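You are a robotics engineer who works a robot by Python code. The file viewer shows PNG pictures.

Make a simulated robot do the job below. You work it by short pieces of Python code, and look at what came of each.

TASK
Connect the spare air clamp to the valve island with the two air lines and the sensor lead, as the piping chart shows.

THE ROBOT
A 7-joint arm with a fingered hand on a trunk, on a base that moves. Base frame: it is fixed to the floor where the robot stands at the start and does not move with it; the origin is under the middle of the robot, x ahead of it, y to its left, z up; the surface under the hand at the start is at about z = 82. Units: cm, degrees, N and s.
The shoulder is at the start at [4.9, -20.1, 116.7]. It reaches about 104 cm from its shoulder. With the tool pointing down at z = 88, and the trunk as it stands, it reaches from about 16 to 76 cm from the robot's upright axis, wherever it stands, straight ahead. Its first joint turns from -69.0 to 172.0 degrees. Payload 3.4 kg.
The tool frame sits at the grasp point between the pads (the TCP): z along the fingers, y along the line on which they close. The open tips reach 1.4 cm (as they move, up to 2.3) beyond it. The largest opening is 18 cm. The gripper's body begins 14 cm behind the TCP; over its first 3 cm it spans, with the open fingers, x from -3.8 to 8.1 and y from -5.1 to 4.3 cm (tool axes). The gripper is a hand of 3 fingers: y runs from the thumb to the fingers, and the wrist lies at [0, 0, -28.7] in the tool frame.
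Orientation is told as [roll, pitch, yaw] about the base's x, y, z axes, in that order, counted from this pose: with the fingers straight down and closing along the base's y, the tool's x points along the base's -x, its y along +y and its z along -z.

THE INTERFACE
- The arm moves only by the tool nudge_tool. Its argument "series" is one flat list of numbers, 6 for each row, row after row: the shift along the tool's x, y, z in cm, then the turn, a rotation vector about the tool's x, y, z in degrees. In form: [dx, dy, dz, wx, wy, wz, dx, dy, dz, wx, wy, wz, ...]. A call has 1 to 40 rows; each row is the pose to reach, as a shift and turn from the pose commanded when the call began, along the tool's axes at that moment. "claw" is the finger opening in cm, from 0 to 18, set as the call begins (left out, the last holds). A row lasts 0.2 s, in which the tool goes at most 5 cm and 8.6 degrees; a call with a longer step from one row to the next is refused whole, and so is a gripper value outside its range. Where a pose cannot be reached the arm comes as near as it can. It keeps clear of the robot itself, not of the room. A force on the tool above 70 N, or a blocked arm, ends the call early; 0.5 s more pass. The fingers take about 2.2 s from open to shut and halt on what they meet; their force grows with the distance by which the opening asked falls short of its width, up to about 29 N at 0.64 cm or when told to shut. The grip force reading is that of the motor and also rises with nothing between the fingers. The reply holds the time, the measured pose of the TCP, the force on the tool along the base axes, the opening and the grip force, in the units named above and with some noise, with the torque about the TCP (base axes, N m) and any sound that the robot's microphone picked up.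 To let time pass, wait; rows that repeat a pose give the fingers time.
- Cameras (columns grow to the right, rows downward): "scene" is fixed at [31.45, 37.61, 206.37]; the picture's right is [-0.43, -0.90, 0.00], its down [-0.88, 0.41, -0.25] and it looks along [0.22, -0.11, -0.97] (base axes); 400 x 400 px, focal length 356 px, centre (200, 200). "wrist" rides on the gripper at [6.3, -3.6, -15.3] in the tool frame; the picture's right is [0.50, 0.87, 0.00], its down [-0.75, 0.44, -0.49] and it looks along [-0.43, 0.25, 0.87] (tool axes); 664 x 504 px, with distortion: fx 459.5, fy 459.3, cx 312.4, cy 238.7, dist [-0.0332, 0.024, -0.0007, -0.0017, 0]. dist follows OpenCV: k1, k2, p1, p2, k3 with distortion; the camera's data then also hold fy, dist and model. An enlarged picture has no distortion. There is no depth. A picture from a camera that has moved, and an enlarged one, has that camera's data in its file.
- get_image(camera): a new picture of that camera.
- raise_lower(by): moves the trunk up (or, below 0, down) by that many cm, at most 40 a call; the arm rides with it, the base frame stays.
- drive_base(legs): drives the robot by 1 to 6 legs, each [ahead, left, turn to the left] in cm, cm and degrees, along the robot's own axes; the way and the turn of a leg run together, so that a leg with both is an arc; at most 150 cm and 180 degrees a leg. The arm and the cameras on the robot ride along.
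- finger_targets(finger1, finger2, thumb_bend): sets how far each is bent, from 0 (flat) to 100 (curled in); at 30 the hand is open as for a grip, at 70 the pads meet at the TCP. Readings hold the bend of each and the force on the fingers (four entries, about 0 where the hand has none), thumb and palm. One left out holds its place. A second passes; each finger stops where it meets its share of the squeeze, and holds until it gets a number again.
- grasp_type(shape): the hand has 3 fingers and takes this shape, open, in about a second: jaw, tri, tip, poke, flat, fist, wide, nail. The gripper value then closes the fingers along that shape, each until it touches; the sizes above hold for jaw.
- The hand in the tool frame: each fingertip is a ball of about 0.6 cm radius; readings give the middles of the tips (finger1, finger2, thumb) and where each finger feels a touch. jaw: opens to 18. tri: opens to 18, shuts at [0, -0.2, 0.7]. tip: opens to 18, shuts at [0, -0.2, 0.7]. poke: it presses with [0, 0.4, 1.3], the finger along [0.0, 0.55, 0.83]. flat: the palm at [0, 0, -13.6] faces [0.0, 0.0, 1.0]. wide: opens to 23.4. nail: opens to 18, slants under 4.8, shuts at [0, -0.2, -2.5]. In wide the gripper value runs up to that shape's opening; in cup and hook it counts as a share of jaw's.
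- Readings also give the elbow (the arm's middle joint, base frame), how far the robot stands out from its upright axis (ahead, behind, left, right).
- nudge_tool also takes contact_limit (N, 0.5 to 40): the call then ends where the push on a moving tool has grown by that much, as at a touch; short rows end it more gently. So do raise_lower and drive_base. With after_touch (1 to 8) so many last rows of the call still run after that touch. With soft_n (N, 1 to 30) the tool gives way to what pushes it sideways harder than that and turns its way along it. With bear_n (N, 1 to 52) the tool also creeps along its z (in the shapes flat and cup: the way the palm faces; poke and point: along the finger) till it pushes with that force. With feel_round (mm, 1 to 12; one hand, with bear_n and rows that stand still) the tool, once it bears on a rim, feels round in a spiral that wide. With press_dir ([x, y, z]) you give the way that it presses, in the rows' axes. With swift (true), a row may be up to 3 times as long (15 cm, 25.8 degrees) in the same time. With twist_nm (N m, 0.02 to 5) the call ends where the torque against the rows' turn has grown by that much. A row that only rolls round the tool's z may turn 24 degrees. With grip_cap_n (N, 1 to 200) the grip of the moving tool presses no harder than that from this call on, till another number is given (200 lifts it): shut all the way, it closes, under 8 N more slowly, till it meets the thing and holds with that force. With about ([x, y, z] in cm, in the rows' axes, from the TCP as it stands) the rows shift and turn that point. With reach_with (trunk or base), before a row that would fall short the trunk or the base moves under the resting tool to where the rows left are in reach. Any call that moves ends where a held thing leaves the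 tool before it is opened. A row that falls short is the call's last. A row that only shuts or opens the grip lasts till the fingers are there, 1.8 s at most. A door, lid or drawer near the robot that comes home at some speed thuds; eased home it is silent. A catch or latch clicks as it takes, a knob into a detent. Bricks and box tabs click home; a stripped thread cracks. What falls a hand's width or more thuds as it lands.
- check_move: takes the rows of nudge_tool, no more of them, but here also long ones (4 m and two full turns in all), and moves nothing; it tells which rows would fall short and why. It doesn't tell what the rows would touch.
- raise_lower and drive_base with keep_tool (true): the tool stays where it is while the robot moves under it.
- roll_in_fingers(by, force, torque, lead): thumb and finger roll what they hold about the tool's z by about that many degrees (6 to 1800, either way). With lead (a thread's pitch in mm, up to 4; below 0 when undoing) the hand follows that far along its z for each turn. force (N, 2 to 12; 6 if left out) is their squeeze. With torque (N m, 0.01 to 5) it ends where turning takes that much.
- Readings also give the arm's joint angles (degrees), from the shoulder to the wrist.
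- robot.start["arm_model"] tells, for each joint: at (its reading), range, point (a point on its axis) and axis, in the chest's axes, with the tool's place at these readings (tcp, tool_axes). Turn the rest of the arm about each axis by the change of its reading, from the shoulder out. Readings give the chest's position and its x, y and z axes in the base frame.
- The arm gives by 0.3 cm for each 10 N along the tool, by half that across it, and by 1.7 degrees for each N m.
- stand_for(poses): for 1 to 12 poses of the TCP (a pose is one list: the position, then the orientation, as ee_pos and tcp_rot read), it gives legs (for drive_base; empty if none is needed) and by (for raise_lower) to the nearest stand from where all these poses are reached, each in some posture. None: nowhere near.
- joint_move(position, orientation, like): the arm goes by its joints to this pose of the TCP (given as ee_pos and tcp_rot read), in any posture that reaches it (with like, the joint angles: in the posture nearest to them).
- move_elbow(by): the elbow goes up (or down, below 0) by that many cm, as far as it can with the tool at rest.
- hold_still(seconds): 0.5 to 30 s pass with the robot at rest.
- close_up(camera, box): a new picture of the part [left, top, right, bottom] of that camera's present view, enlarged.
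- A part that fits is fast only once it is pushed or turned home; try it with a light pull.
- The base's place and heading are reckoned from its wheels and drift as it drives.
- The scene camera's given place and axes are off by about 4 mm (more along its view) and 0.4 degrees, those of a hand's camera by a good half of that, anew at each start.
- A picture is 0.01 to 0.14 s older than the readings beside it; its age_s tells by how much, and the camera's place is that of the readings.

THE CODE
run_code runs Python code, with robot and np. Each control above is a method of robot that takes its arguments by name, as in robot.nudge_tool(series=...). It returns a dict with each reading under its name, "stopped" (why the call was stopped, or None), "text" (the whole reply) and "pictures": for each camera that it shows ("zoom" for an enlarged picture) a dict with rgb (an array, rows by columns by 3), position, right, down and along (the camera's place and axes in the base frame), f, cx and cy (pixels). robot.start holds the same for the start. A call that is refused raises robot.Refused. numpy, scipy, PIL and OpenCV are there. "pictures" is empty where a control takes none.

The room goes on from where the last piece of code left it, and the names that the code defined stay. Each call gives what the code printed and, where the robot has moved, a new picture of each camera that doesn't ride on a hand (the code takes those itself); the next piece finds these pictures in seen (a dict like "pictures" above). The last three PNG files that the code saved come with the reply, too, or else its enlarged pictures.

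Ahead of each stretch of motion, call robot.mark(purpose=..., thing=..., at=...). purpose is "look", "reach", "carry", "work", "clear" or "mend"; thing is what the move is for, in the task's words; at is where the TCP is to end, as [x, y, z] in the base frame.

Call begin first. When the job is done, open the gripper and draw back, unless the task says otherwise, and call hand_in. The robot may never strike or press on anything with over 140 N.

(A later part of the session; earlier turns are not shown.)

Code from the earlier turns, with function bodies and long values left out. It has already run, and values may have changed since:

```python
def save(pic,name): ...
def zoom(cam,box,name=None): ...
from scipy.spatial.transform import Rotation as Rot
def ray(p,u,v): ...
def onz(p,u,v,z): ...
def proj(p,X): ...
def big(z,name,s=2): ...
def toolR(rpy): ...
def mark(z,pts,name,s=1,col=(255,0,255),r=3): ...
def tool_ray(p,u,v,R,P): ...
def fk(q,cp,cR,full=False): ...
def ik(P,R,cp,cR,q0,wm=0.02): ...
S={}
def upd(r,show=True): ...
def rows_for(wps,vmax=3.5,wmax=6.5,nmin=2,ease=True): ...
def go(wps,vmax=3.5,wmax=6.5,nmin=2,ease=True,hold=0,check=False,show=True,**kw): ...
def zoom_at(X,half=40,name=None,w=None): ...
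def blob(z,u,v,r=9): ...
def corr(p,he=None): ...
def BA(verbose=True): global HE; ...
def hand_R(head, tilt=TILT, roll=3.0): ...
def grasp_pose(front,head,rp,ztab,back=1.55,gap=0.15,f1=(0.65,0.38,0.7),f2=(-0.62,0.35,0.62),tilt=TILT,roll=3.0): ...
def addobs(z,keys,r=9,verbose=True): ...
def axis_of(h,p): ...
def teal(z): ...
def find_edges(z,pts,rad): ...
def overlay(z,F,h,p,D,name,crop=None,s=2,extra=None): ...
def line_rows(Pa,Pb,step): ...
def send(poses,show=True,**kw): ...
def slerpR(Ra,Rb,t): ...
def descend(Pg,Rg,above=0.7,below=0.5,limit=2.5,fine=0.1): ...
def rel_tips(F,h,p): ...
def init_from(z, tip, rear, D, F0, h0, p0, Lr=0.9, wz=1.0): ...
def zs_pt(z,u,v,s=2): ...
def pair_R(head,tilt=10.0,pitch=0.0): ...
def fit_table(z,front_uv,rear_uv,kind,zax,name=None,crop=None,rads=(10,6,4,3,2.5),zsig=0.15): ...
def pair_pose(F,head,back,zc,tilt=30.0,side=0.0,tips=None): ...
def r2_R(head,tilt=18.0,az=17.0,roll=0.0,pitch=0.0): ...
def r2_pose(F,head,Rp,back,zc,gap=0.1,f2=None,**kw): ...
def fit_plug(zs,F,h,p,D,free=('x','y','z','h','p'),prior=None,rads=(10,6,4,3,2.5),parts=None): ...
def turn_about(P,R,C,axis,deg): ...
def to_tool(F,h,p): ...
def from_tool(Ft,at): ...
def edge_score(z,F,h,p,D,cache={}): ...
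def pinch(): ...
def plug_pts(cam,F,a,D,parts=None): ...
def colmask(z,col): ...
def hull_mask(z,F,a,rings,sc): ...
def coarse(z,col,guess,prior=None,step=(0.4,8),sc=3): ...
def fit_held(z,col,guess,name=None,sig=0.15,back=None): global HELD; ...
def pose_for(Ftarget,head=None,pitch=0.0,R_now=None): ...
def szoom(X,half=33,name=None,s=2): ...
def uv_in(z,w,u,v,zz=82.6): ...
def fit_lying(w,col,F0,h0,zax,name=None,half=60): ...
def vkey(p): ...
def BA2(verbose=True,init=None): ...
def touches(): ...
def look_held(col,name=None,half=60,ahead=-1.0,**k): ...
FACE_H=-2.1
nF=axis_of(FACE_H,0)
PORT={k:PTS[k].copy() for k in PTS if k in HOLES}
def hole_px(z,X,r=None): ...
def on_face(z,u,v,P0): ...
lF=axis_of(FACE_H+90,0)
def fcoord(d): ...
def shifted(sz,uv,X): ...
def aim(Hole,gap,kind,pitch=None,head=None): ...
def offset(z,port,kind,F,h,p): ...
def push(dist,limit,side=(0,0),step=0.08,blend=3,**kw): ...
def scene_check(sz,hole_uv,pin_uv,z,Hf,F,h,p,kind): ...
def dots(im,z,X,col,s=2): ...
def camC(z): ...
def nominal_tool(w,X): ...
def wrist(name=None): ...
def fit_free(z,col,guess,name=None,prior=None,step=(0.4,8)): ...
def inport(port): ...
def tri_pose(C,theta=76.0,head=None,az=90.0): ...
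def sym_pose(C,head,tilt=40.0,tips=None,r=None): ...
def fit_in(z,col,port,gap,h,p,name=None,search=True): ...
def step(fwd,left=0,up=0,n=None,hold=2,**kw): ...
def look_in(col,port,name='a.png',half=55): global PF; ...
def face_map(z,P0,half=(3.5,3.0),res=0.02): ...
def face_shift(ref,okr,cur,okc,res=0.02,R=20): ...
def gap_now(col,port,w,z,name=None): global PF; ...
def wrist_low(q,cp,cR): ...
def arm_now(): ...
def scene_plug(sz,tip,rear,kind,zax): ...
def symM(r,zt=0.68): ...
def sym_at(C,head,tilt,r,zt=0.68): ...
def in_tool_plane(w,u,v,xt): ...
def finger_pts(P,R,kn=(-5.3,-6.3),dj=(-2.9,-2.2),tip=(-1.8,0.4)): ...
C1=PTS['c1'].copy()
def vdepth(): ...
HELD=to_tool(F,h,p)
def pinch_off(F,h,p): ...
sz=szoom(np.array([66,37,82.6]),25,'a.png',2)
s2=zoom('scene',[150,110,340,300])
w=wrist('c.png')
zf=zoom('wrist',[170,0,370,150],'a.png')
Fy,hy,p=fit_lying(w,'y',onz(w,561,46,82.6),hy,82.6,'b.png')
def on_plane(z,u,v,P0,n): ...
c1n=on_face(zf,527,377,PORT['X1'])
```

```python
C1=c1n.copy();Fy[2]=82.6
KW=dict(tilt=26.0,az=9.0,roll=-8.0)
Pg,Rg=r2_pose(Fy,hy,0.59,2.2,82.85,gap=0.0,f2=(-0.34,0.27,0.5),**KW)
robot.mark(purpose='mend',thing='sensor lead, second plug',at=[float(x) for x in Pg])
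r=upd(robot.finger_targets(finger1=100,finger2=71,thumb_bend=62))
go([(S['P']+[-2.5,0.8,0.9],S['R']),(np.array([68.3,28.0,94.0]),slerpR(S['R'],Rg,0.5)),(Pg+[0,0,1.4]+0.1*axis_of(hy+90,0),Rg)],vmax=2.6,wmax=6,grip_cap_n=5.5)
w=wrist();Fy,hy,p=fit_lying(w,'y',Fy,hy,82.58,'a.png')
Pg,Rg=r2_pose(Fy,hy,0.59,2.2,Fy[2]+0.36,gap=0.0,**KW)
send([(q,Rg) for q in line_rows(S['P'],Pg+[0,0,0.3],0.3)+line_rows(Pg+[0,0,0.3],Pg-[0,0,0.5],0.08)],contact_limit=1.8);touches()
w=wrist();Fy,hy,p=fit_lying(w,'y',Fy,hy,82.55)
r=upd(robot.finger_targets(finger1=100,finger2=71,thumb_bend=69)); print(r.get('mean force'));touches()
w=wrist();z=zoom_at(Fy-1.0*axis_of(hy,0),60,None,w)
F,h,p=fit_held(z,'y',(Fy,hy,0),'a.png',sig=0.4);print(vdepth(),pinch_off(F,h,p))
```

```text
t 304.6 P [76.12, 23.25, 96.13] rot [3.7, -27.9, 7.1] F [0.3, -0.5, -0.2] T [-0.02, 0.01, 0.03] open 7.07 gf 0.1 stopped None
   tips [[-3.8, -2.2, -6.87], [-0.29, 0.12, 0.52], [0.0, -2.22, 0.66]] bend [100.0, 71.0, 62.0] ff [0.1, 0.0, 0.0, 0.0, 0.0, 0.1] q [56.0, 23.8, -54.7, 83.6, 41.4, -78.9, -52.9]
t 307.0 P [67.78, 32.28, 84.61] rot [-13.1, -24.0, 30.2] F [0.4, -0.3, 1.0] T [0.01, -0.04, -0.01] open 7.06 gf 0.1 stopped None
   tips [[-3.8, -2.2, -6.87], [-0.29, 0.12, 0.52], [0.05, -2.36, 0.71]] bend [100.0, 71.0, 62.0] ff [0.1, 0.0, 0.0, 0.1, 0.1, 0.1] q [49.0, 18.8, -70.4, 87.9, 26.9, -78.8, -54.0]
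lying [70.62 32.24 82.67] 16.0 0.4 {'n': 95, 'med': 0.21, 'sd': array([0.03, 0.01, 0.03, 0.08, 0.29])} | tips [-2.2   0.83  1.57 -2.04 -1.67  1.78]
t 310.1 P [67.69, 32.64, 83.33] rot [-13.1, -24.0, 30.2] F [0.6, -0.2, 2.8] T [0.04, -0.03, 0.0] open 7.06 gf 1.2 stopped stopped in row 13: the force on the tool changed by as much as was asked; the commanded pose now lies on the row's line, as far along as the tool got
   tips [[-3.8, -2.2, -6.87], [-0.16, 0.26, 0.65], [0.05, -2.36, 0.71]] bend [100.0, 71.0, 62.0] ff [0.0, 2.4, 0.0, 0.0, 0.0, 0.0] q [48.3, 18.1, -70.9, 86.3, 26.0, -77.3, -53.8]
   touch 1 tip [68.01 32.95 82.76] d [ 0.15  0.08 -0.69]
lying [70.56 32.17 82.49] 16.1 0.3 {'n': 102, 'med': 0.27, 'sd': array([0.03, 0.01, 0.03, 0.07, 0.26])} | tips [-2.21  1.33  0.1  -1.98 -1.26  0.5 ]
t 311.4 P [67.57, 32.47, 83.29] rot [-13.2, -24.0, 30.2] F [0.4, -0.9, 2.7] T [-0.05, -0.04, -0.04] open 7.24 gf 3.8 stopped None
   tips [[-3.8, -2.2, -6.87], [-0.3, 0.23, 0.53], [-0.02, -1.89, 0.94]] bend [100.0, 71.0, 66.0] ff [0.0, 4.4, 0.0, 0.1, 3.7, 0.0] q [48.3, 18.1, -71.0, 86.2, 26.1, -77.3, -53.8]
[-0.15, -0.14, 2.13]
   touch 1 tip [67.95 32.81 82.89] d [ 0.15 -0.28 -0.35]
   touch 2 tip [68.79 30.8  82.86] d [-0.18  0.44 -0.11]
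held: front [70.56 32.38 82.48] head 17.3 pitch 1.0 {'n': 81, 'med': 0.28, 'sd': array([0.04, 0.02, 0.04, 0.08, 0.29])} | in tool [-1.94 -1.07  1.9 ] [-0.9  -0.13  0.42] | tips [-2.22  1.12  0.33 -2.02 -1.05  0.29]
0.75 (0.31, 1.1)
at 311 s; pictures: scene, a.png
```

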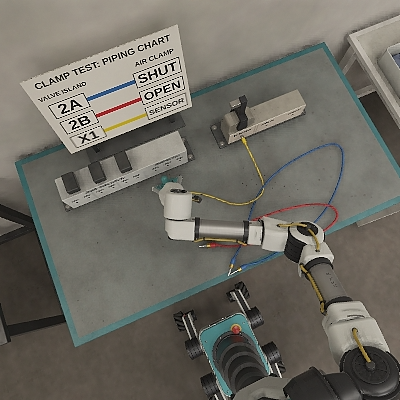

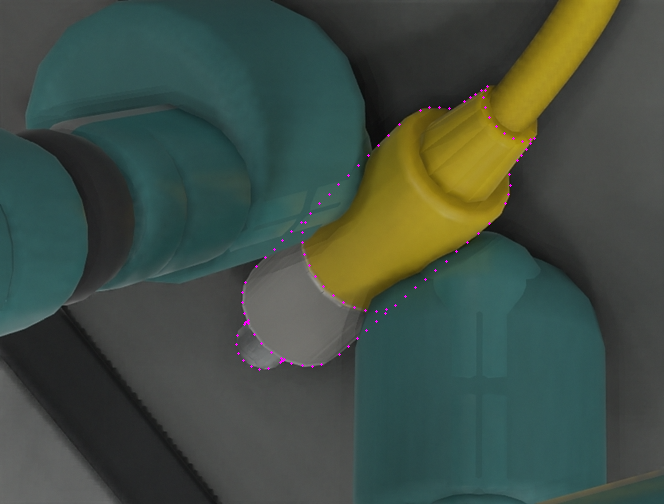

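```python
Pb,Rb=pose_for(np.array([71.0,22.3,F[2]+0.16]),head=-2.1,pitch=p)
robot.mark(purpose='mend',thing='sensor lead plug, deeper grip at the island edge',at=[float(x) for x in Pb])
go([(S['P']+[0.0,-1.5,0.12],S['R']),(Pb,Rb)],vmax=2.0,wmax=5);touches()
w=wrist();F,h,p=from_tool(*HELD)
F,h,p=fit_lying(w,'y',F,h-4,82.58,'a.png');HELD=to_tool(F,h,p);print(HELD,vdepth(),pinch_off(F,h,p))
```

```text
t 313.4 P [68.25, 23.31, 83.31] rot [-12.8, -24.2, 10.4] F [-0.4, 0.2, -1.0] T [-0.02, 0.01, 0.0] open 7.18 gf 4.2 stopped None
   tips [[-3.8, -2.2, -6.87], [-0.48, 0.3, 0.66], [0.01, -1.62, 0.75]] bend [100.0, 71.0, 67.0] ff [0.1, 3.3, 0.1, 0.1, 3.2, 0.0] q [46.2, 21.6, -65.9, 86.2, 23.0, -83.5, -41.3]
   touch 1 tip [68.94 23.59 82.86] d [-0.2  -0.42 -0.24]
   touch 2 tip [68.71 21.62 82.97] d [ 0.14  0.47 -0.27]
lying [71.04 22.34 82.63] -7.2 1.3 {'n': 76, 'med': 0.27, 'sd': array([0.04, 0.  , 0.03, 0.1 , 0.29])} | tips [-2.1   1.    0.33 -2.08 -0.99  0.44]
(array([-1.92, -1.04,  1.94]), array([-0.88, -0.21,  0.42])) 0.79 (0.39, -3.1)
at 313 s; pictures: scene, a.png
```

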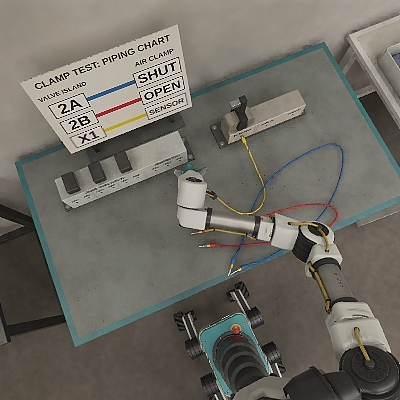

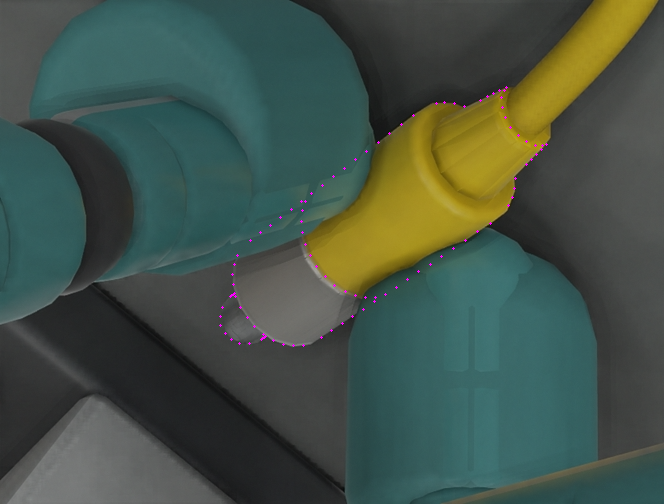

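```python
P0=S['P'].copy()
r=send([(P0-[0,0,dz],S['R']) for dz in (0.12,0.24,0.34,0.34)]);touches()
w=wrist();F,h,p=fit_lying(w,'y',F,h,82.56);HELD=to_tool(F,h,p);print(vdepth(),pinch_off(F,h,p))
if pinch_off(F,h,p)[0]<0.33:
    Ftop=C1+5.4*nF+0.65*lF+[0,0,0.62]
    Pt,Rt=pose_for(Ftop,head=-2.5,pitch=p)
    Pu=np.r_[S['P'][0]+0.2,S['P'][1],Pt[2]+0.6]
    wps=[(Pu-[0,0,3.5],slerpR(S['R'],Rt,0.5)),(Pu+[1.0,0,0.5],slerpR(S['R'],Rt,0.7)),(Pt+[-0.8,0,0.8],Rt),(Pt,Rt)]
    robot.mark(purpose='mend',thing='sensor lead plug, deeper grip at the island edge',at=[float(x) for x in Pt])
    go(wps,vmax=3.6,wmax=6);touches()
    w,z,F,h,p=look_held('y','a.png',sig=0.4);save(w,'b.png');print(vdepth(),pinch_off(F,h,p),'inset',(F-2.0*axis_of(h,p)-C1)@lF)
```

```text
t 314.3 P [68.35, 23.43, 83.21] rot [-12.9, -24.3, 10.4] F [-1.7, -1.3, 3.1] T [-0.03, 0.02, 0.0] open 7.18 gf 4.5 stopped None
   tips [[-3.8, -2.2, -6.87], [-0.48, 0.3, 0.66], [0.01, -1.62, 0.75]] bend [100.0, 71.0, 67.0] ff [0.1, 5.1, 0.0, 0.0, 4.5, 0.0] q [46.1, 21.5, -66.1, 85.9, 22.8, -83.2, -41.2]
   touch 1 tip [69.04 23.7  82.76] d [-0.23 -0.32 -0.14]
   touch 2 tip [68.81 21.74 82.87] d [ 0.16  0.44 -0.14]
lying [70.98 22.43 82.48] -7.2 0.9 {'n': 75, 'med': 0.26, 'sd': array([0.04, 0.  , 0.03, 0.1 , 0.3 ])} | tips [-2.09  1.01  0.25 -2.07 -0.97  0.36]
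0.74 (0.3, -3.2)
t 316.4 P [76.06, 22.82, 95.76] rot [-12.9, -23.9, 15.1] F [-0.2, 0.3, 2.4] T [-0.05, -0.03, -0.02] open 7.18 gf 4.8 stopped None
   tips [[-3.8, -2.2, -6.87], [-0.48, 0.3, 0.66], [0.01, -1.62, 0.75]] bend [100.0, 71.0, 67.0] ff [0.0, 4.2, 0.1, 0.0, 4.2, 0.0] q [59.6, 18.4, -61.5, 78.6, 33.2, -87.4, -54.2]
   touch 1 tip [76.72 23.15 95.31] d [-0.17 -0.38 -0.15]
   touch 2 tip [76.65 21.17 95.42] d [ 0.06  0.4  -0.2 ]
held: front [78.83 22.09 95.1 ] head -2.0 pitch 0.7 {'n': 76, 'med': 0.24, 'sd': array([0.04, 0.01, 0.03, 0.1 , 0.26])} | in tool [-1.91 -1.02  1.87] [-0.88 -0.2   0.43] | tips [-2.04  1.    0.26 -2.05 -0.98  0.37]
0.74 (0.31, -3.4) inset 0.7029120319599309
at 316 s; pictures: scene, a.png, b.png
```

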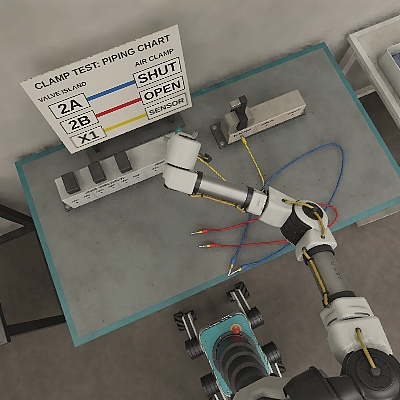

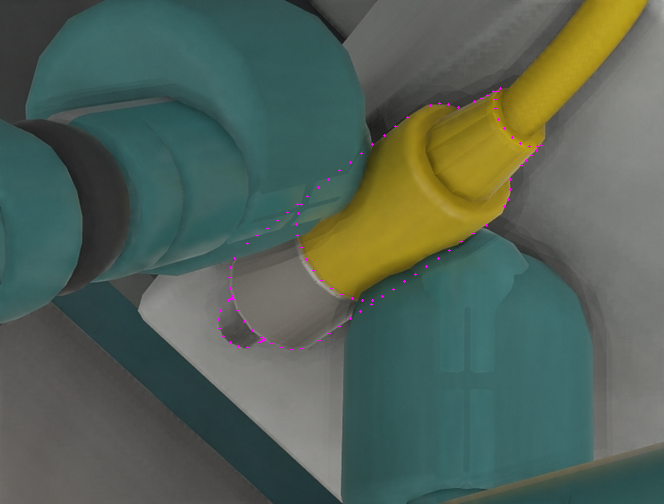

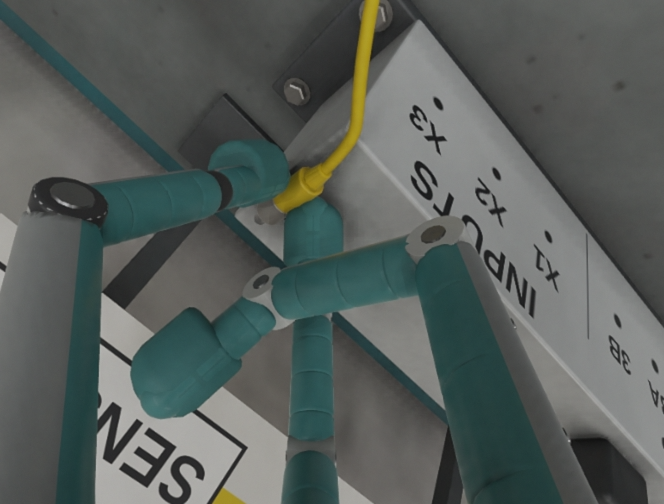

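```python
ins=(F-2.0*axis_of(h,p)-C1)@lF
P0,R0=S['P'].copy(),S['R'].copy();poses=[]
dd=0.25*lF+np.array([0,0,-0.97])
for s_,rl,pr in ((0.4,2,0),(0.8,7,0),(1,13,0),(1,17,0.05),(1,17,0.17),(1,17,0.25),(1,17,0.25)):
    P_,R_=turn_about(P0,R0,F,axis_of(h,0),rl);poses.append((P_-s_*(ins-0.42)*lF+pr*dd,R_))
r=send(poses);touches()
def st(name='a.png'):
    global w,z,F,h,p
    w,z,F,h,p=look_held('y',name,sig=0.4);print('   v',vdepth(),'offset/roll',pinch_off(F,h,p),'inset %.2f'%((F-2.0*axis_of(h,p)-C1)@lF))
st()
```

```text
t 317.8 P [76.22, 22.27, 95.96] rot [5.2, -27.8, 7.1] F [-0.7, 0.2, 5.2] T [-0.04, -0.02, 0.0] open 7.18 gf 4.3 stopped None
   tips [[-3.8, -2.2, -6.87], [-0.43, 0.47, 0.64], [-0.02, -1.6, 0.81]] bend [100.0, 70.0, 67.0] ff [0.0, 5.2, 0.1, 0.0, 3.8, 0.1] q [54.6, 24.2, -51.8, 83.1, 42.4, -78.4, -56.0]
   touch 1 tip [76.81 22.87 95.63] d [ 0.05 -0.38 -0.12]
   touch 2 tip [76.87 20.82 95.13] d [-0.02  0.52  0.02]
held: front [78.97 21.93 94.96] head -2.0 pitch 0.7 {'n': 77, 'med': 0.24, 'sd': array([0.04, 0.02, 0.03, 0.14, 0.23])} | in tool [-1.97 -0.94  1.79] [-0.88 -0.2   0.43] | tips [-2.14  0.96  0.44 -2.01 -1.09 -0.07]
   v 0.66 offset/roll (0.19, 14.1) inset 0.55
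at 318 s; pictures: scene, a.png
```

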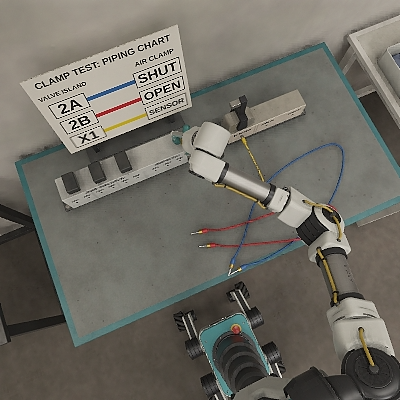

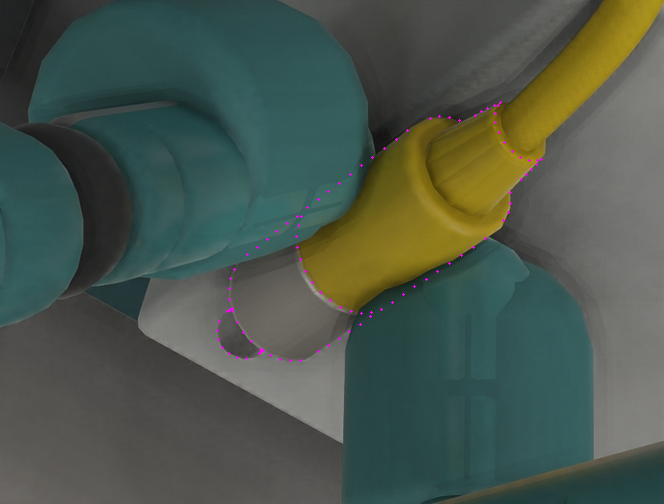

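```python
r=send([(S['P']+0.04*dd,S['R'])]*3);touches();print(r.get('mean force'))
st()
```

```text
t 318.8 P [76.27, 22.43, 95.7] rot [5.2, -27.9, 7.1] F [-0.4, 0.3, 5.5] T [-0.02, -0.03, 0.01] open 7.17 gf 3.9 stopped None
   tips [[-3.8, -2.2, -6.87], [-0.52, 0.49, 0.61], [-0.02, -1.6, 0.81]] bend [100.0, 70.0, 67.0] ff [0.0, 5.2, 0.0, 0.0, 3.9, 0.0] q [54.6, 24.1, -51.9, 83.1, 42.4, -78.3, -56.0]
   touch 1 tip [76.92 23.06 95.45] d [-0.09 -0.5  -0.27]
   touch 2 tip [76.92 20.98 94.87] d [-0.06  0.6   0.08]
[-1.35, 0.31, 5.96]
held: front [78.92 21.85 95.1 ] head -2.2 pitch 0.8 {'n': 76, 'med': 0.28, 'sd': array([0.04, 0.02, 0.03, 0.16, 0.25])} | in tool [-2.05 -0.92  1.78] [-0.88 -0.21  0.43] | tips [-2.13  0.95  0.46 -2.05 -1.12 -0.12]
   v 0.61 offset/roll (0.19, 15.6) inset 0.48
at 319 s; pictures: scene, a.png
```

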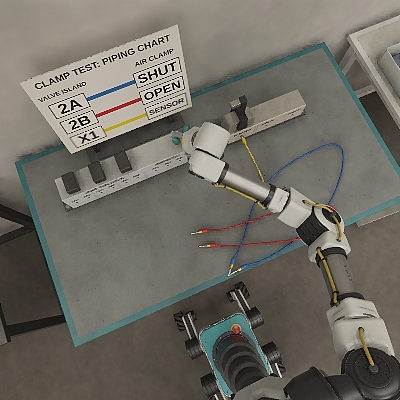

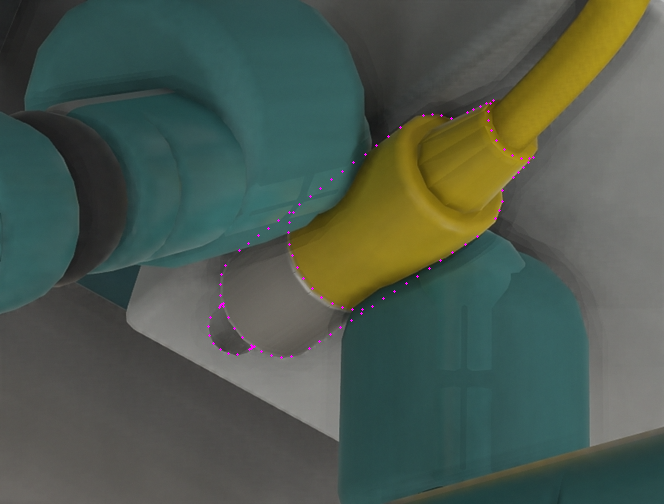

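```python
r=send([(S['P']+t*dd,S['R']) for t in (0.1,0.17,0.17)]);touches();print(r.get('mean force'))
st()
```

```text
t 320.2 P [76.12, 22.31, 95.52] rot [5.2, -27.8, 7.1] F [-1.1, -0.3, 3.5] T [0.02, -0.02, 0.01] open 7.17 gf 4.2 stopped None
   tips [[-3.8, -2.2, -6.87], [-0.52, 0.49, 0.61], [-0.02, -1.6, 0.81]] bend [100.0, 70.0, 67.0] ff [0.0, 5.1, 0.0, 0.0, 3.7, 0.1] q [54.5, 24.0, -51.9, 83.0, 42.2, -78.2, -55.9]
   touch 1 tip [76.77 22.94 95.26] d [-0.04 -0.3  -0.2 ]
   touch 2 tip [76.77 20.86 94.69] d [-0.07  0.54  0.1 ]
None
held: front [78.98 21.89 94.92] head -2.3 pitch 0.7 {'n': 80, 'med': 0.28, 'sd': array([0.04, 0.02, 0.03, 0.15, 0.23])} | in tool [-2.11 -1.    1.55] [-0.88 -0.21  0.43] | tips [-2.11  1.06  0.23 -2.03 -1.02 -0.35]
   v 0.36 offset/roll (-0.06, 15.6) inset 0.52
at 320 s; pictures: scene, a.png
```

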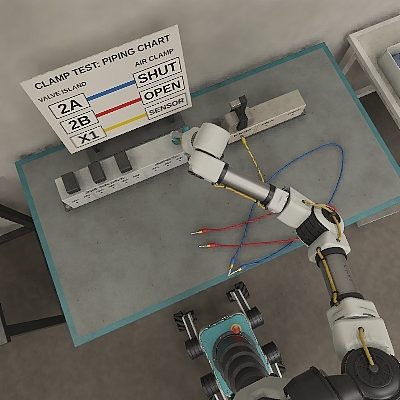

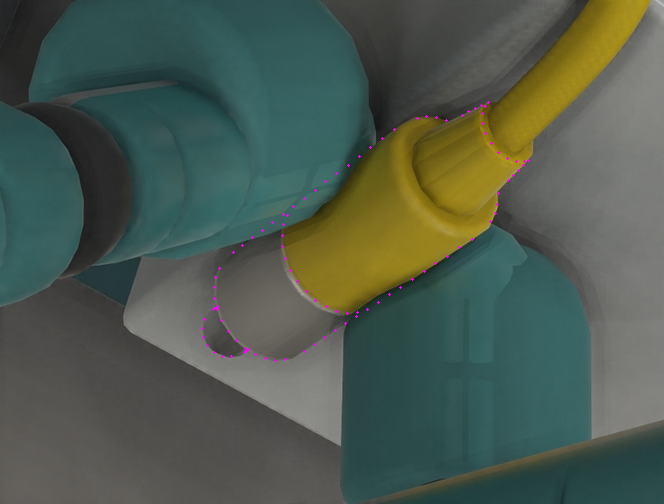

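```python
r=send([(S['P']-t*dd,S['R']) for t in (0.12,0.2,0.2,0.2)],grip_cap_n=11);touches();print(r.get('mean force'))
st()
```

```text
t 321.4 P [76.26, 22.18, 95.47] rot [5.2, -27.7, 7.1] F [-0.4, -1.3, 1.8] T [-0.02, 0.02, -0.02] open 7.26 gf 6.0 stopped None
   tips [[-3.8, -2.2, -6.87], [-0.48, 0.57, 0.69], [-0.02, -1.26, 0.85]] bend [100.0, 70.0, 69.0] ff [0.0, 5.6, 0.1, 0.0, 6.7, 0.1] q [54.6, 24.1, -51.9, 83.0, 42.4, -78.4, -56.0]
   touch 1 tip [76.9  22.89 95.13] d [-0.02 -0.32 -0.09]
   touch 2 tip [76.87 21.07 94.63] d [0.03 0.37 0.02]
[-0.46, -2.03, 1.93]
held: front [79.01 21.83 94.97] head -3.0 pitch 0.9 {'n': 77, 'med': 0.25, 'sd': array([0.04, 0.02, 0.03, 0.15, 0.23])} | in tool [-2.12 -0.8   1.59] [-0.88 -0.22  0.43] | tips [-2.12  0.93  0.18 -2.07 -0.9  -0.33]
   v 0.43 offset/roll (-0.08, 15.4) inset 0.48
at 322 s; pictures: scene, a.png
```

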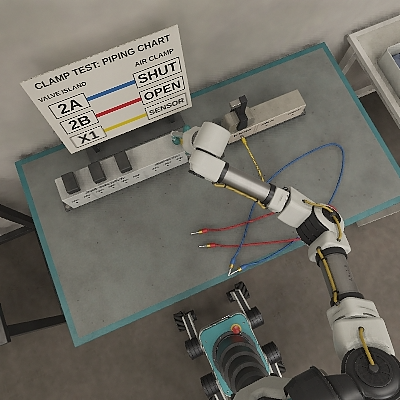

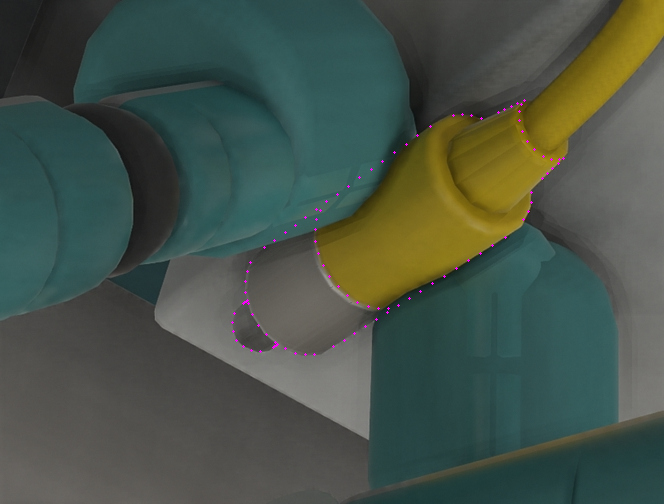

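```python
def aim_roll(Hole,gap,kind,droll=0.0,pitch=0.0,head=None):
    Pt,Rt=aim(Hole,gap,kind,pitch=pitch,head=head);head=FACE_H if head is None else head
    return turn_about(Pt,Rt,Pt+Rt@HELD[0],axis_of(head,pitch),droll)
HX1=np.array([73.95,33.5,87.83])
Pt,Rt=aim_roll(HX1,0.7,'y',droll=-14)
P0,R0=S['P'].copy(),S['R'].copy()
wps=[(P0+[-0.6,0.0,0.9],R0),(np.array([69.6,24.0,96.0]),slerpR(R0,Rt,0.3)),(Pt+[-0.9,-2.0,1.6],Rt),(Pt,Rt)]
robot.mark(purpose='carry',thing='sensor lead plug to X1',at=[float(x) for x in Pt])
for rw in rows_for(wps,3.0,6): print((S['P']+S['R']@rw[:3]+S['R']@Rot.from_rotvec(np.radians(rw[3:])).as_matrix()@HELD[0]).round(1),end=' ')
go(wps,vmax=3.0,wmax=6);touches()
w,z,F,h,p=look_held('y','a.png',ahead=0.0,half=60,sig=0.4);print(vdepth(),pinch_off(F,h,p))
Hf,d=offset(z,'X1','y',F,h,p)
```

```text
[78.4 21.8 95.9] [76.4 22.1 95.8] [73.2 23.  95.7] [72.1 24.3 95.2] [71.8 26.3 93.8] [71.5 28.8 91.7] [71.5 31.3 89.7] [71.9 32.8 88.5] [72.4 33.6 87.8] t 323.8 P [69.45, 34.24, 88.27] rot [-9.5, -23.6, 14.5] F [0.5, -0.4, -0.7] T [0.02, 0.02, 0.01] open 7.26 gf 5.5 stopped None
   tips [[-3.8, -2.2, -6.87], [-0.64, 0.89, 0.64], [0.01, -1.14, 0.89]] bend [100.0, 69.0, 69.0] ff [0.0, 5.1, 0.0, 0.0, 5.4, 0.0] q [51.9, 11.7, -66.3, 82.3, 27.0, -86.8, -43.4]
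   touch 1 tip [70.13 35.21 87.81] d [ 0.03 -0.55  0.06]
   touch 2 tip [70.03 33.08 87.63] d [-0.04  0.4   0.12]
held: front [72.21 33.95 87.78] head -1.8 pitch 2.4 {'n': 79, 'med': 0.29, 'sd': array([0.04, 0.01, 0.03, 0.1 , 0.26])} | in tool [-2.17 -0.69  1.5 ] [-0.9  -0.22  0.39] | tips [-2.05  1.17  0.01 -2.09 -0.97 -0.17]
0.34 (-0.09, 4.8)
hole [73.95 33.51 87.76] px [217.2 307.9] gap 0.86 left -0.38 up -0.05
at 324 s; pictures: scene, a.png
```

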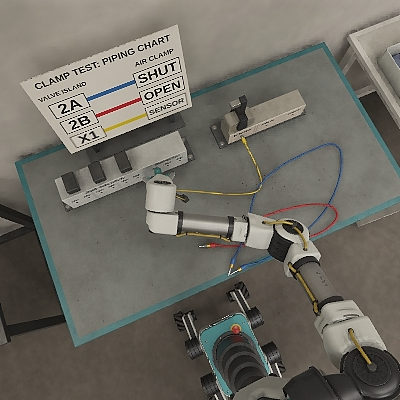

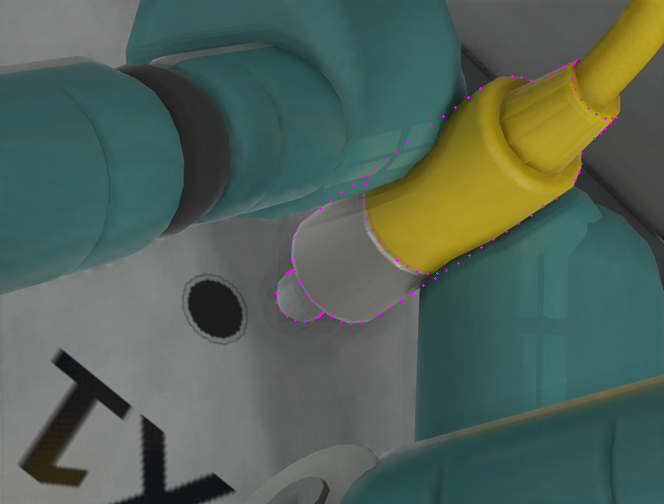

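```python
Pt,Rt=aim(Hf-0.15*lF,0.45,'y',pitch=1.0)
robot.mark(purpose='work',thing='sensor lead plug into X1',at=[float(x) for x in Pt+1.2*nF])
send([(S['P']+(Pt-S['P'])*t,slerpR(S['R'],Rt,t)) for t in (0.6,1.0)],grip_cap_n=22);touches()
r=upd(robot.finger_targets(finger1=100,finger2=72,thumb_bend=70));touches()
w,z,F,h,p=look_held('y','a.png',ahead=0.0,half=58,sig=0.4);print(vdepth(),pinch_off(F,h,p))
Hf2,d=offset(z,'X1','y',F,h,p)
```

```text
t 325.4 P [69.98, 33.79, 88.23] rot [-9.0, -22.6, 14.0] F [-0.3, -0.3, 0.4] T [0.03, -0.01, 0.01] open 7.17 gf 5.8 stopped None
   tips [[-3.8, -2.2, -6.87], [-0.76, 1.06, 0.8], [-0.06, -0.69, 0.64]] bend [100.0, 68.0, 69.0] ff [0.0, 5.5, 0.0, 0.0, 5.9, 0.1] q [52.7, 11.4, -65.7, 80.5, 28.5, -86.8, -44.4]
   touch 1 tip [70.79 34.94 87.64] d [-0.13 -0.43  0.08]
   touch 2 tip [70.42 33.09 87.77] d [0.07 0.32 0.09]
t 326.7 P [69.99, 33.8, 88.24] rot [-9.1, -22.6, 14.0] F [0.2, 0.3, -0.1] T [0.0, 0.0, 0.02] open 7.29 gf 0.1 stopped None
   tips [[-3.8, -2.2, -6.87], [0.01, -0.04, 0.37], [0.03, -1.0, 0.91]] bend [100.0, 72.0, 70.0] ff [0.0, 0.0, 0.0, 0.1, 0.1, 0.0] q [52.7, 11.4, -65.7, 80.5, 28.5, -86.8, -44.4]
held: front [72.48 33.34 86.88] head 5.4 pitch -22.9 {'n': 9, 'med': 0.06, 'sd': array([ 0.48,  0.94,  0.92, 24.57, 23.97])} | in tool [-1.6  -0.57  2.31] [-0.69 -0.02  0.72] | tips [-2.53  0.49  0.1  -2.13 -0.51 -0.12]
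1.33 (-0.01, 12.6)
hole [73.95 33.54 87.79] px [276.3 308.2] gap 0.62 left 0.17 up 1.16
at 327 s; pictures: scene, a.png
```

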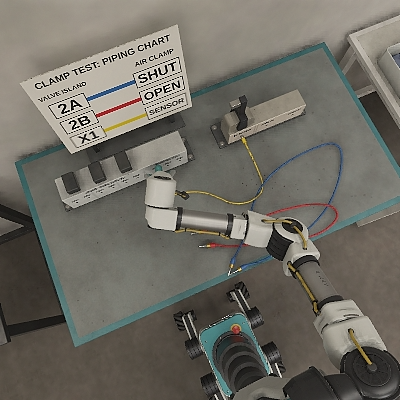

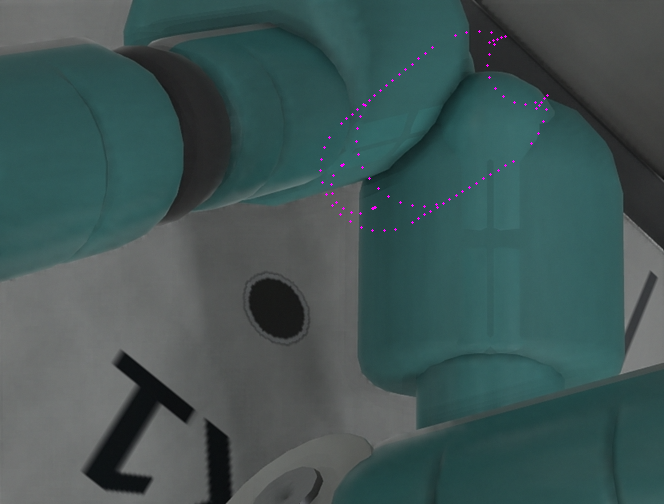

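```python
w=wrist('a.png')
sz=szoom(np.array([66,30,82.6]),33,'c.png')
```

```text
at 327 s; pictures: a.png, c.png
```

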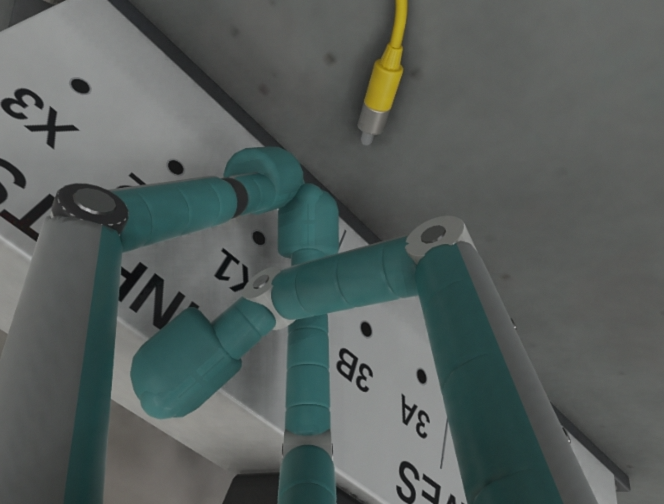

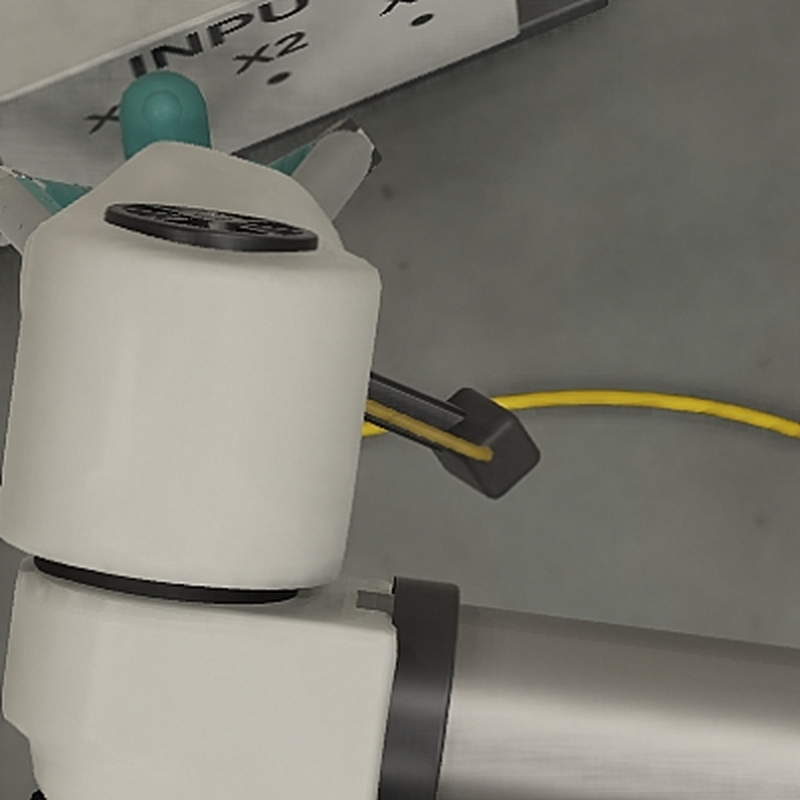

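```python
A=onz(w,371,126,82.6);B=onz(w,394,50,82.6);hd=np.degrees(np.arctan2(*(A-B)[[1,0]]))
Fy,hy,p=fit_lying(w,'y',A,hd,82.6,'b.png')
Pg,Rg=r2_pose(Fy,hy,0.59,2.2,82.85,gap=0.0,f2=(-0.34,0.27,0.5),**KW)
robot.mark(purpose='mend',thing='sensor lead, second plug',at=[float(x) for x in Pg])
r=upd(robot.finger_targets(finger1=100,finger2=71,thumb_bend=62))
go([(S['P']+[-1.5,0,-0.8],slerpR(S['R'],Rg,0.3)),(Pg+[0,0,1.4]+0.15*axis_of(hy+90,0),Rg)],vmax=1.4,wmax=6,grip_cap_n=5.5)
w=wrist();Fy,hy,p=fit_lying(w,'y',Fy,hy,82.58,'a.png')
Pg,Rg=r2_pose(Fy,hy,0.59,2.25,Fy[2]+0.36,gap=0.0,**KW)
send([(q,Rg) for q in line_rows(S['P'],Pg+[0,0,0.3],0.3)+line_rows(Pg+[0,0,0.3],Pg-[0,0,0.5],0.08)],contact_limit=1.8);touches()
w=wrist();Fy,hy,p=fit_lying(w,'y',Fy,hy,82.55)
r=upd(robot.finger_targets(finger1=100,finger2=71,thumb_bend=69)); print(r.get('mean force'));touches()
w=wrist();z=zoom_at(Fy-1.0*axis_of(hy,0),60,None,w)
F,h,p=fit_held(z,'y',(Fy,hy,0),'a.png',sig=0.4);print(vdepth(),pinch_off(F,h,p))
```

```text
lying [69.36 34.2  82.62] 29.6 0.5 {'n': 101, 'med': 0.27, 'sd': array([0.02, 0.01, 0.03, 0.08, 0.33])} | tips [ 0.44 -0.9   5.34  0.28 -1.93  4.98]
t 328.0 P [69.99, 33.79, 88.23] rot [-9.1, -22.6, 14.0] F [0.1, 0.2, 0.9] T [0.05, 0.0, 0.02] open 7.06 gf 0.0 stopped None
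   tips [[-3.8, -2.2, -6.87], [-0.15, 0.23, 0.48], [0.07, -2.3, 0.68]] bend [100.0, 71.0, 62.0] ff [0.1, 0.0, 0.0, 0.0, 0.0, 0.0] q [52.7, 11.4, -65.7, 80.5, 28.5, -86.8, -44.4]
t 330.0 P [66.43, 33.75, 84.81] rot [-12.7, -24.0, 42.9] F [-0.6, -0.5, 0.6] T [0.0, 0.02, 0.01] open 7.06 gf 0.0 stopped None
   tips [[-3.8, -2.2, -6.87], [-0.36, 0.22, 0.53], [0.07, -2.3, 0.68]] bend [100.0, 71.0, 62.0] ff [0.0, 0.0, 0.0, 0.0, 0.0, 0.0] q [48.7, 21.8, -70.5, 91.9, 31.1, -74.6, -65.4]
lying [69.39 34.25 82.49] 29.5 0.2 {'n': 107, 'med': 0.21, 'sd': array([0.02, 0.02, 0.03, 0.06, 0.23])} | tips [-2.24  1.17  1.73 -2.21 -1.39  1.92]
t 333.2 P [66.42, 33.7, 83.3] rot [-13.3, -23.7, 43.6] F [0.8, 0.2, 2.2] T [-0.03, -0.03, -0.04] open 7.06 gf 0.9 stopped stopped in row 14: the force on the tool changed by as much as was asked; the commanded pose now lies on the row's line, as far along as the tool got
   tips [[-3.8, -2.2, -6.87], [-0.32, 0.16, 0.6], [0.07, -2.3, 0.68]] bend [100.0, 71.0, 62.0] ff [0.0, 2.4, 0.0, 0.0, 0.0, 0.1] q [48.0, 21.4, -71.3, 90.2, 30.0, -72.9, -65.9]
   touch 1 tip [66.8  34.09 82.86] d [-0.05 -0.07 -0.76]
lying [69.41 34.12 82.66] 30.2 0.3 {'n': 102, 'med': 0.26, 'sd': array([0.03, 0.02, 0.03, 0.07, 0.23])} | tips [-2.25  1.22  0.21 -2.22 -1.26  0.5 ]
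t 334.7 P [66.58, 33.55, 83.26] rot [-13.3, -23.7, 43.6] F [1.1, -0.6, 3.8] T [0.03, 0.0, -0.02] open 7.18 gf 4.9 stopped None
   tips [[-3.8, -2.2, -6.87], [-0.32, 0.38, 0.59], [0.01, -1.63, 0.78]] bend [100.0, 71.0, 66.0] ff [0.0, 6.5, 0.0, 0.0, 3.2, 0.0] q [48.0, 21.4, -71.3, 90.3, 30.0, -72.9, -65.9]
[0.63, -0.45, 2.75]
   touch 1 tip [66.82 34.1  82.78] d [ 0.16 -0.12 -0.39]
   touch 2 tip [67.9  32.37 82.9 ] d [-0.15  0.25 -0.15]
held: front [69.29 34.34 82.61] head 30.4 pitch 0.8 {'n': 79, 'med': 0.26, 'sd': array([0.04, 0.03, 0.04, 0.08, 0.28])} | in tool [-2.04 -0.98  1.98] [-0.9  -0.14  0.42] | tips [-2.31  1.14  0.29 -2.26 -0.9   0.41]
0.79 (0.36, -3.4)
at 335 s; pictures: scene, b.png, a.png
```

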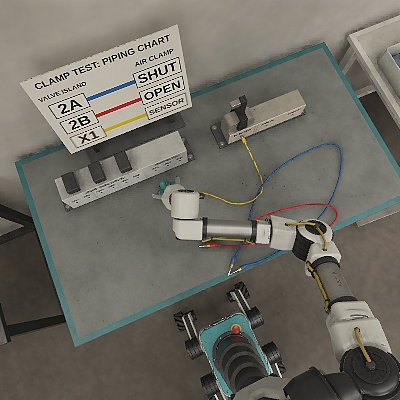

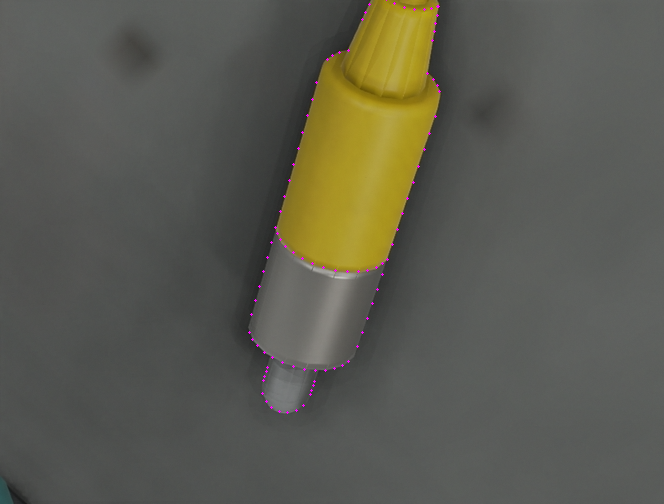

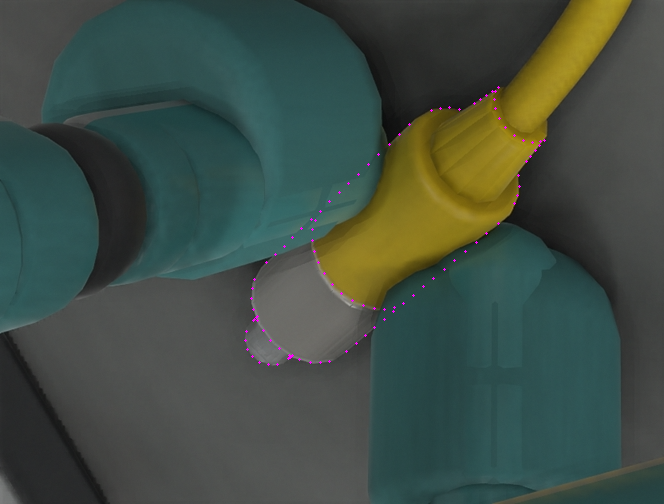

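```python
Pb,Rb=pose_for(np.array([71.0,22.2,F[2]+0.12]),head=-2.1,pitch=p)
Pb,Rb=turn_about(Pb,Rb,Pb+Rb@HELD[0],nF,3.0)
robot.mark(purpose='mend',thing='sensor lead plug, deeper grip at the island edge',at=[float(x) for x in Pb])
go([(S['P']+[0.2,-1.8,0.1],slerpR(S['R'],Rb,0.12)),(Pb,Rb)],vmax=2.0,wmax=6);touches()
w=wrist();P0=S['P'].copy()
r=send([(P0-[0,0,dz],S['R']) for dz in (0.12,0.24,0.3,0.3)]);touches()
w=wrist();F,h,p=from_tool(*HELD)
F,h,p=fit_lying(w,'y',F,h-4,82.56,'a.png');HELD=to_tool(F,h,p);print(HELD,vdepth(),pinch_off(F,h,p))
```

```text
t 336.8 P [68.04, 23.23, 83.35] rot [-9.7, -24.5, 9.5] F [-0.7, 0.5, 2.7] T [0.06, 0.01, 0.04] open 7.17 gf 4.3 stopped None
   tips [[-3.8, -2.2, -6.87], [-0.41, 0.86, 0.64], [-0.06, -1.19, 0.81]] bend [100.0, 70.0, 68.0] ff [0.0, 5.3, 0.1, 0.0, 3.1, 0.0] q [44.7, 22.7, -63.5, 87.5, 23.9, -81.8, -42.4]
   touch 1 tip [68.6  24.07 82.81] d [ 0.14 -0.4  -0.27]
   touch 2 tip [68.55 21.99 82.83] d [ 0.02  0.36 -0.12]
t 337.7 P [68.01, 23.21, 83.32] rot [-9.8, -24.8, 9.4] F [0.0, 1.8, 5.4] T [0.08, -0.01, 0.0] open 7.17 gf 5.3 stopped None
   tips [[-3.8, -2.2, -6.87], [-0.49, 0.77, 0.69], [-0.06, -1.19, 0.81]] bend [100.0, 69.0, 68.0] ff [0.1, 7.2, 0.1, 0.1, 3.2, 0.0] q [44.6, 22.7, -63.4, 87.5, 23.7, -81.6, -42.3]
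   touch 1 tip [68.68 23.97 82.79] d [-0.07 -0.11 -0.28]
   touch 2 tip [68.52 21.97 82.8 ] d [ 0.06  0.4  -0.18]
lying [70.99 22.57 82.53] -9.3 0.8 {'n': 78, 'med': 0.28, 'sd': array([0.04, 0.01, 0.03, 0.12, 0.29])} | tips [-2.31  1.02  0.25 -2.14 -0.98  0.27]
(array([-2.09, -0.75,  1.95]), array([-0.87, -0.25,  0.43])) 0.77 (0.26, -0.4)
at 338 s; pictures: scene, a.png
```

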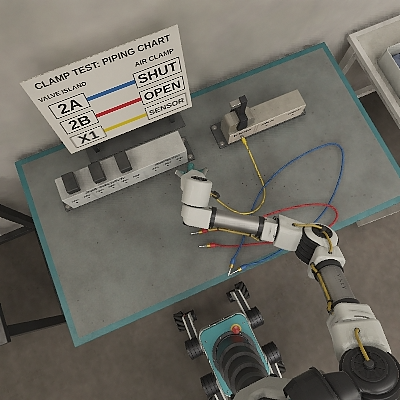

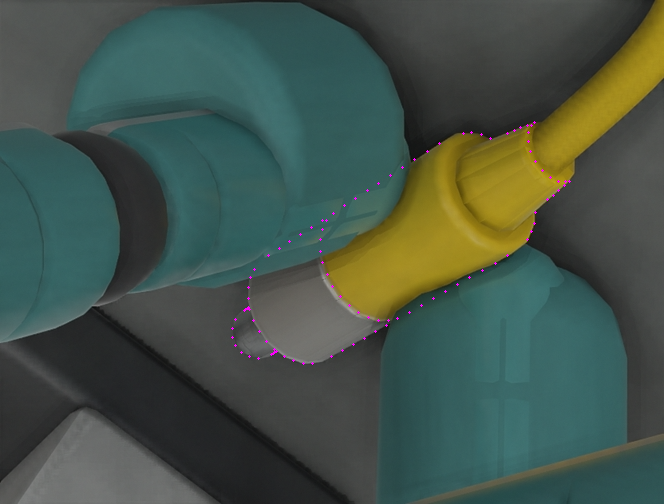

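```python
Ftop=C1+5.4*nF+0.85*lF+[0,0,0.68]
Pt,Rt=pose_for(Ftop,head=-2.5,pitch=p)
Pu=np.r_[S['P'][0]+0.2,S['P'][1],Pt[2]+0.6]
wps=[(Pu-[0,0,3.5],slerpR(S['R'],Rt,0.5)),(Pu+[1.0,0,0.5],slerpR(S['R'],Rt,0.7)),(Pt+[-0.8,0,0.8],Rt),(Pt,Rt)]
robot.mark(purpose='mend',thing='sensor lead plug, deeper grip at the island edge',at=[float(x) for x in Pt])
go(wps,vmax=3.6,wmax=6);touches()
st()
```

```text
t 339.8 P [75.98, 22.7, 95.81] rot [-10.0, -24.4, 16.5] F [-1.9, 0.5, 4.4] T [0.02, 0.0, 0.01] open 7.17 gf 5.1 stopped None
   tips [[-3.8, -2.2, -6.87], [-0.32, 0.83, 0.67], [-0.06, -1.19, 0.81]] bend [100.0, 70.0, 68.0] ff [0.1, 6.4, 0.1, 0.1, 4.5, 0.1] q [58.6, 20.2, -59.3, 80.3, 35.5, -85.6, -57.2]
   touch 1 tip [76.38 23.55 95.21] d [ 0.   -0.31 -0.25]
   touch 2 tip [76.64 21.53 95.3 ] d [ 0.07  0.43 -0.19]
held: front [78.79 22.42 94.98] head 0.0 pitch 0.8 {'n': 77, 'med': 0.41, 'sd': array([0.04, 0.01, 0.03, 0.13, 0.25])} | in tool [-2.02 -0.64  1.95] [-0.88 -0.21  0.43] | tips [-2.36  1.05  0.25 -2.1  -0.98  0.33]
   v 0.82 offset/roll (0.29, -2.4) inset 0.96
at 340 s; pictures: scene, a.png
```

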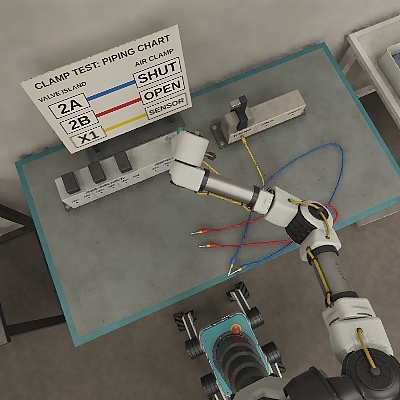

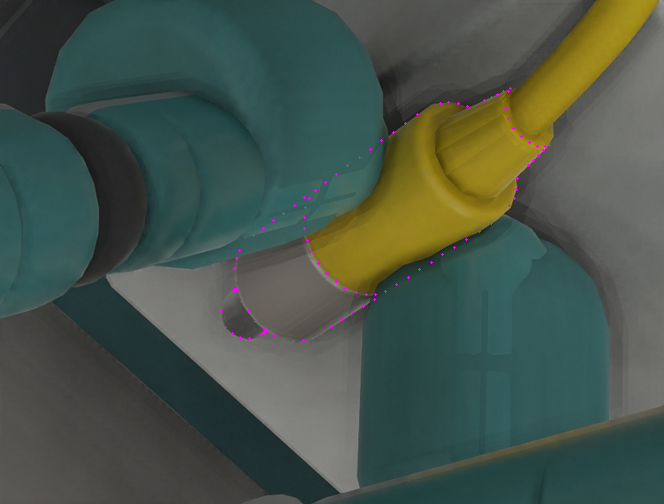

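```python
ins=(F-2.0*axis_of(h,p)-C1)@lF
P0,R0=S['P'].copy(),S['R'].copy();poses=[]
dd=0.2*lF+np.array([0,0,-0.98])
for s_,rl,pr in ((0.4,2,-0.12),(0.8,7,-0.12),(1,12,-0.05),(1,14,0.08),(1,14,0.2),(1,14,0.3),(1,14,0.3),(1,14,0.3)):
    P_,R_=turn_about(P0,R0,F,axis_of(h,0),rl);poses.append((P_-s_*(ins-0.35)*lF+pr*dd,R_))
r=send(poses);touches()
st()
```

```text
t 341.5 P [76.17, 21.88, 95.71] rot [5.3, -28.1, 9.8] F [-0.5, 0.8, 7.0] T [-0.01, -0.01, 0.06] open 7.14 gf 5.8 stopped None
   tips [[-3.8, -2.2, -6.87], [-0.38, 0.9, 0.63], [-0.02, -1.01, 0.74]] bend [100.0, 69.0, 68.0] ff [0.1, 5.8, 0.0, 0.1, 4.1, 0.1] q [54.4, 24.9, -51.1, 83.2, 43.8, -77.8, -59.3]
   touch 1 tip [76.59 22.92 95.41] d [ 0.04 -0.31 -0.12]
   touch 2 tip [76.73 21.03 94.99] d [-0.14  0.42 -0.05]
held: front [78.91 21.93 94.99] head -1.5 pitch 0.6 {'n': 77, 'med': 0.28, 'sd': array([0.04, 0.02, 0.03, 0.17, 0.24])} | in tool [-2.11 -0.55  1.84] [-0.87 -0.23  0.43] | tips [-2.36  0.89  0.39 -2.18 -1.   -0.03]
   v 0.69 offset/roll (0.19, 12.6) inset 0.53
at 342 s; pictures: scene, a.png
```

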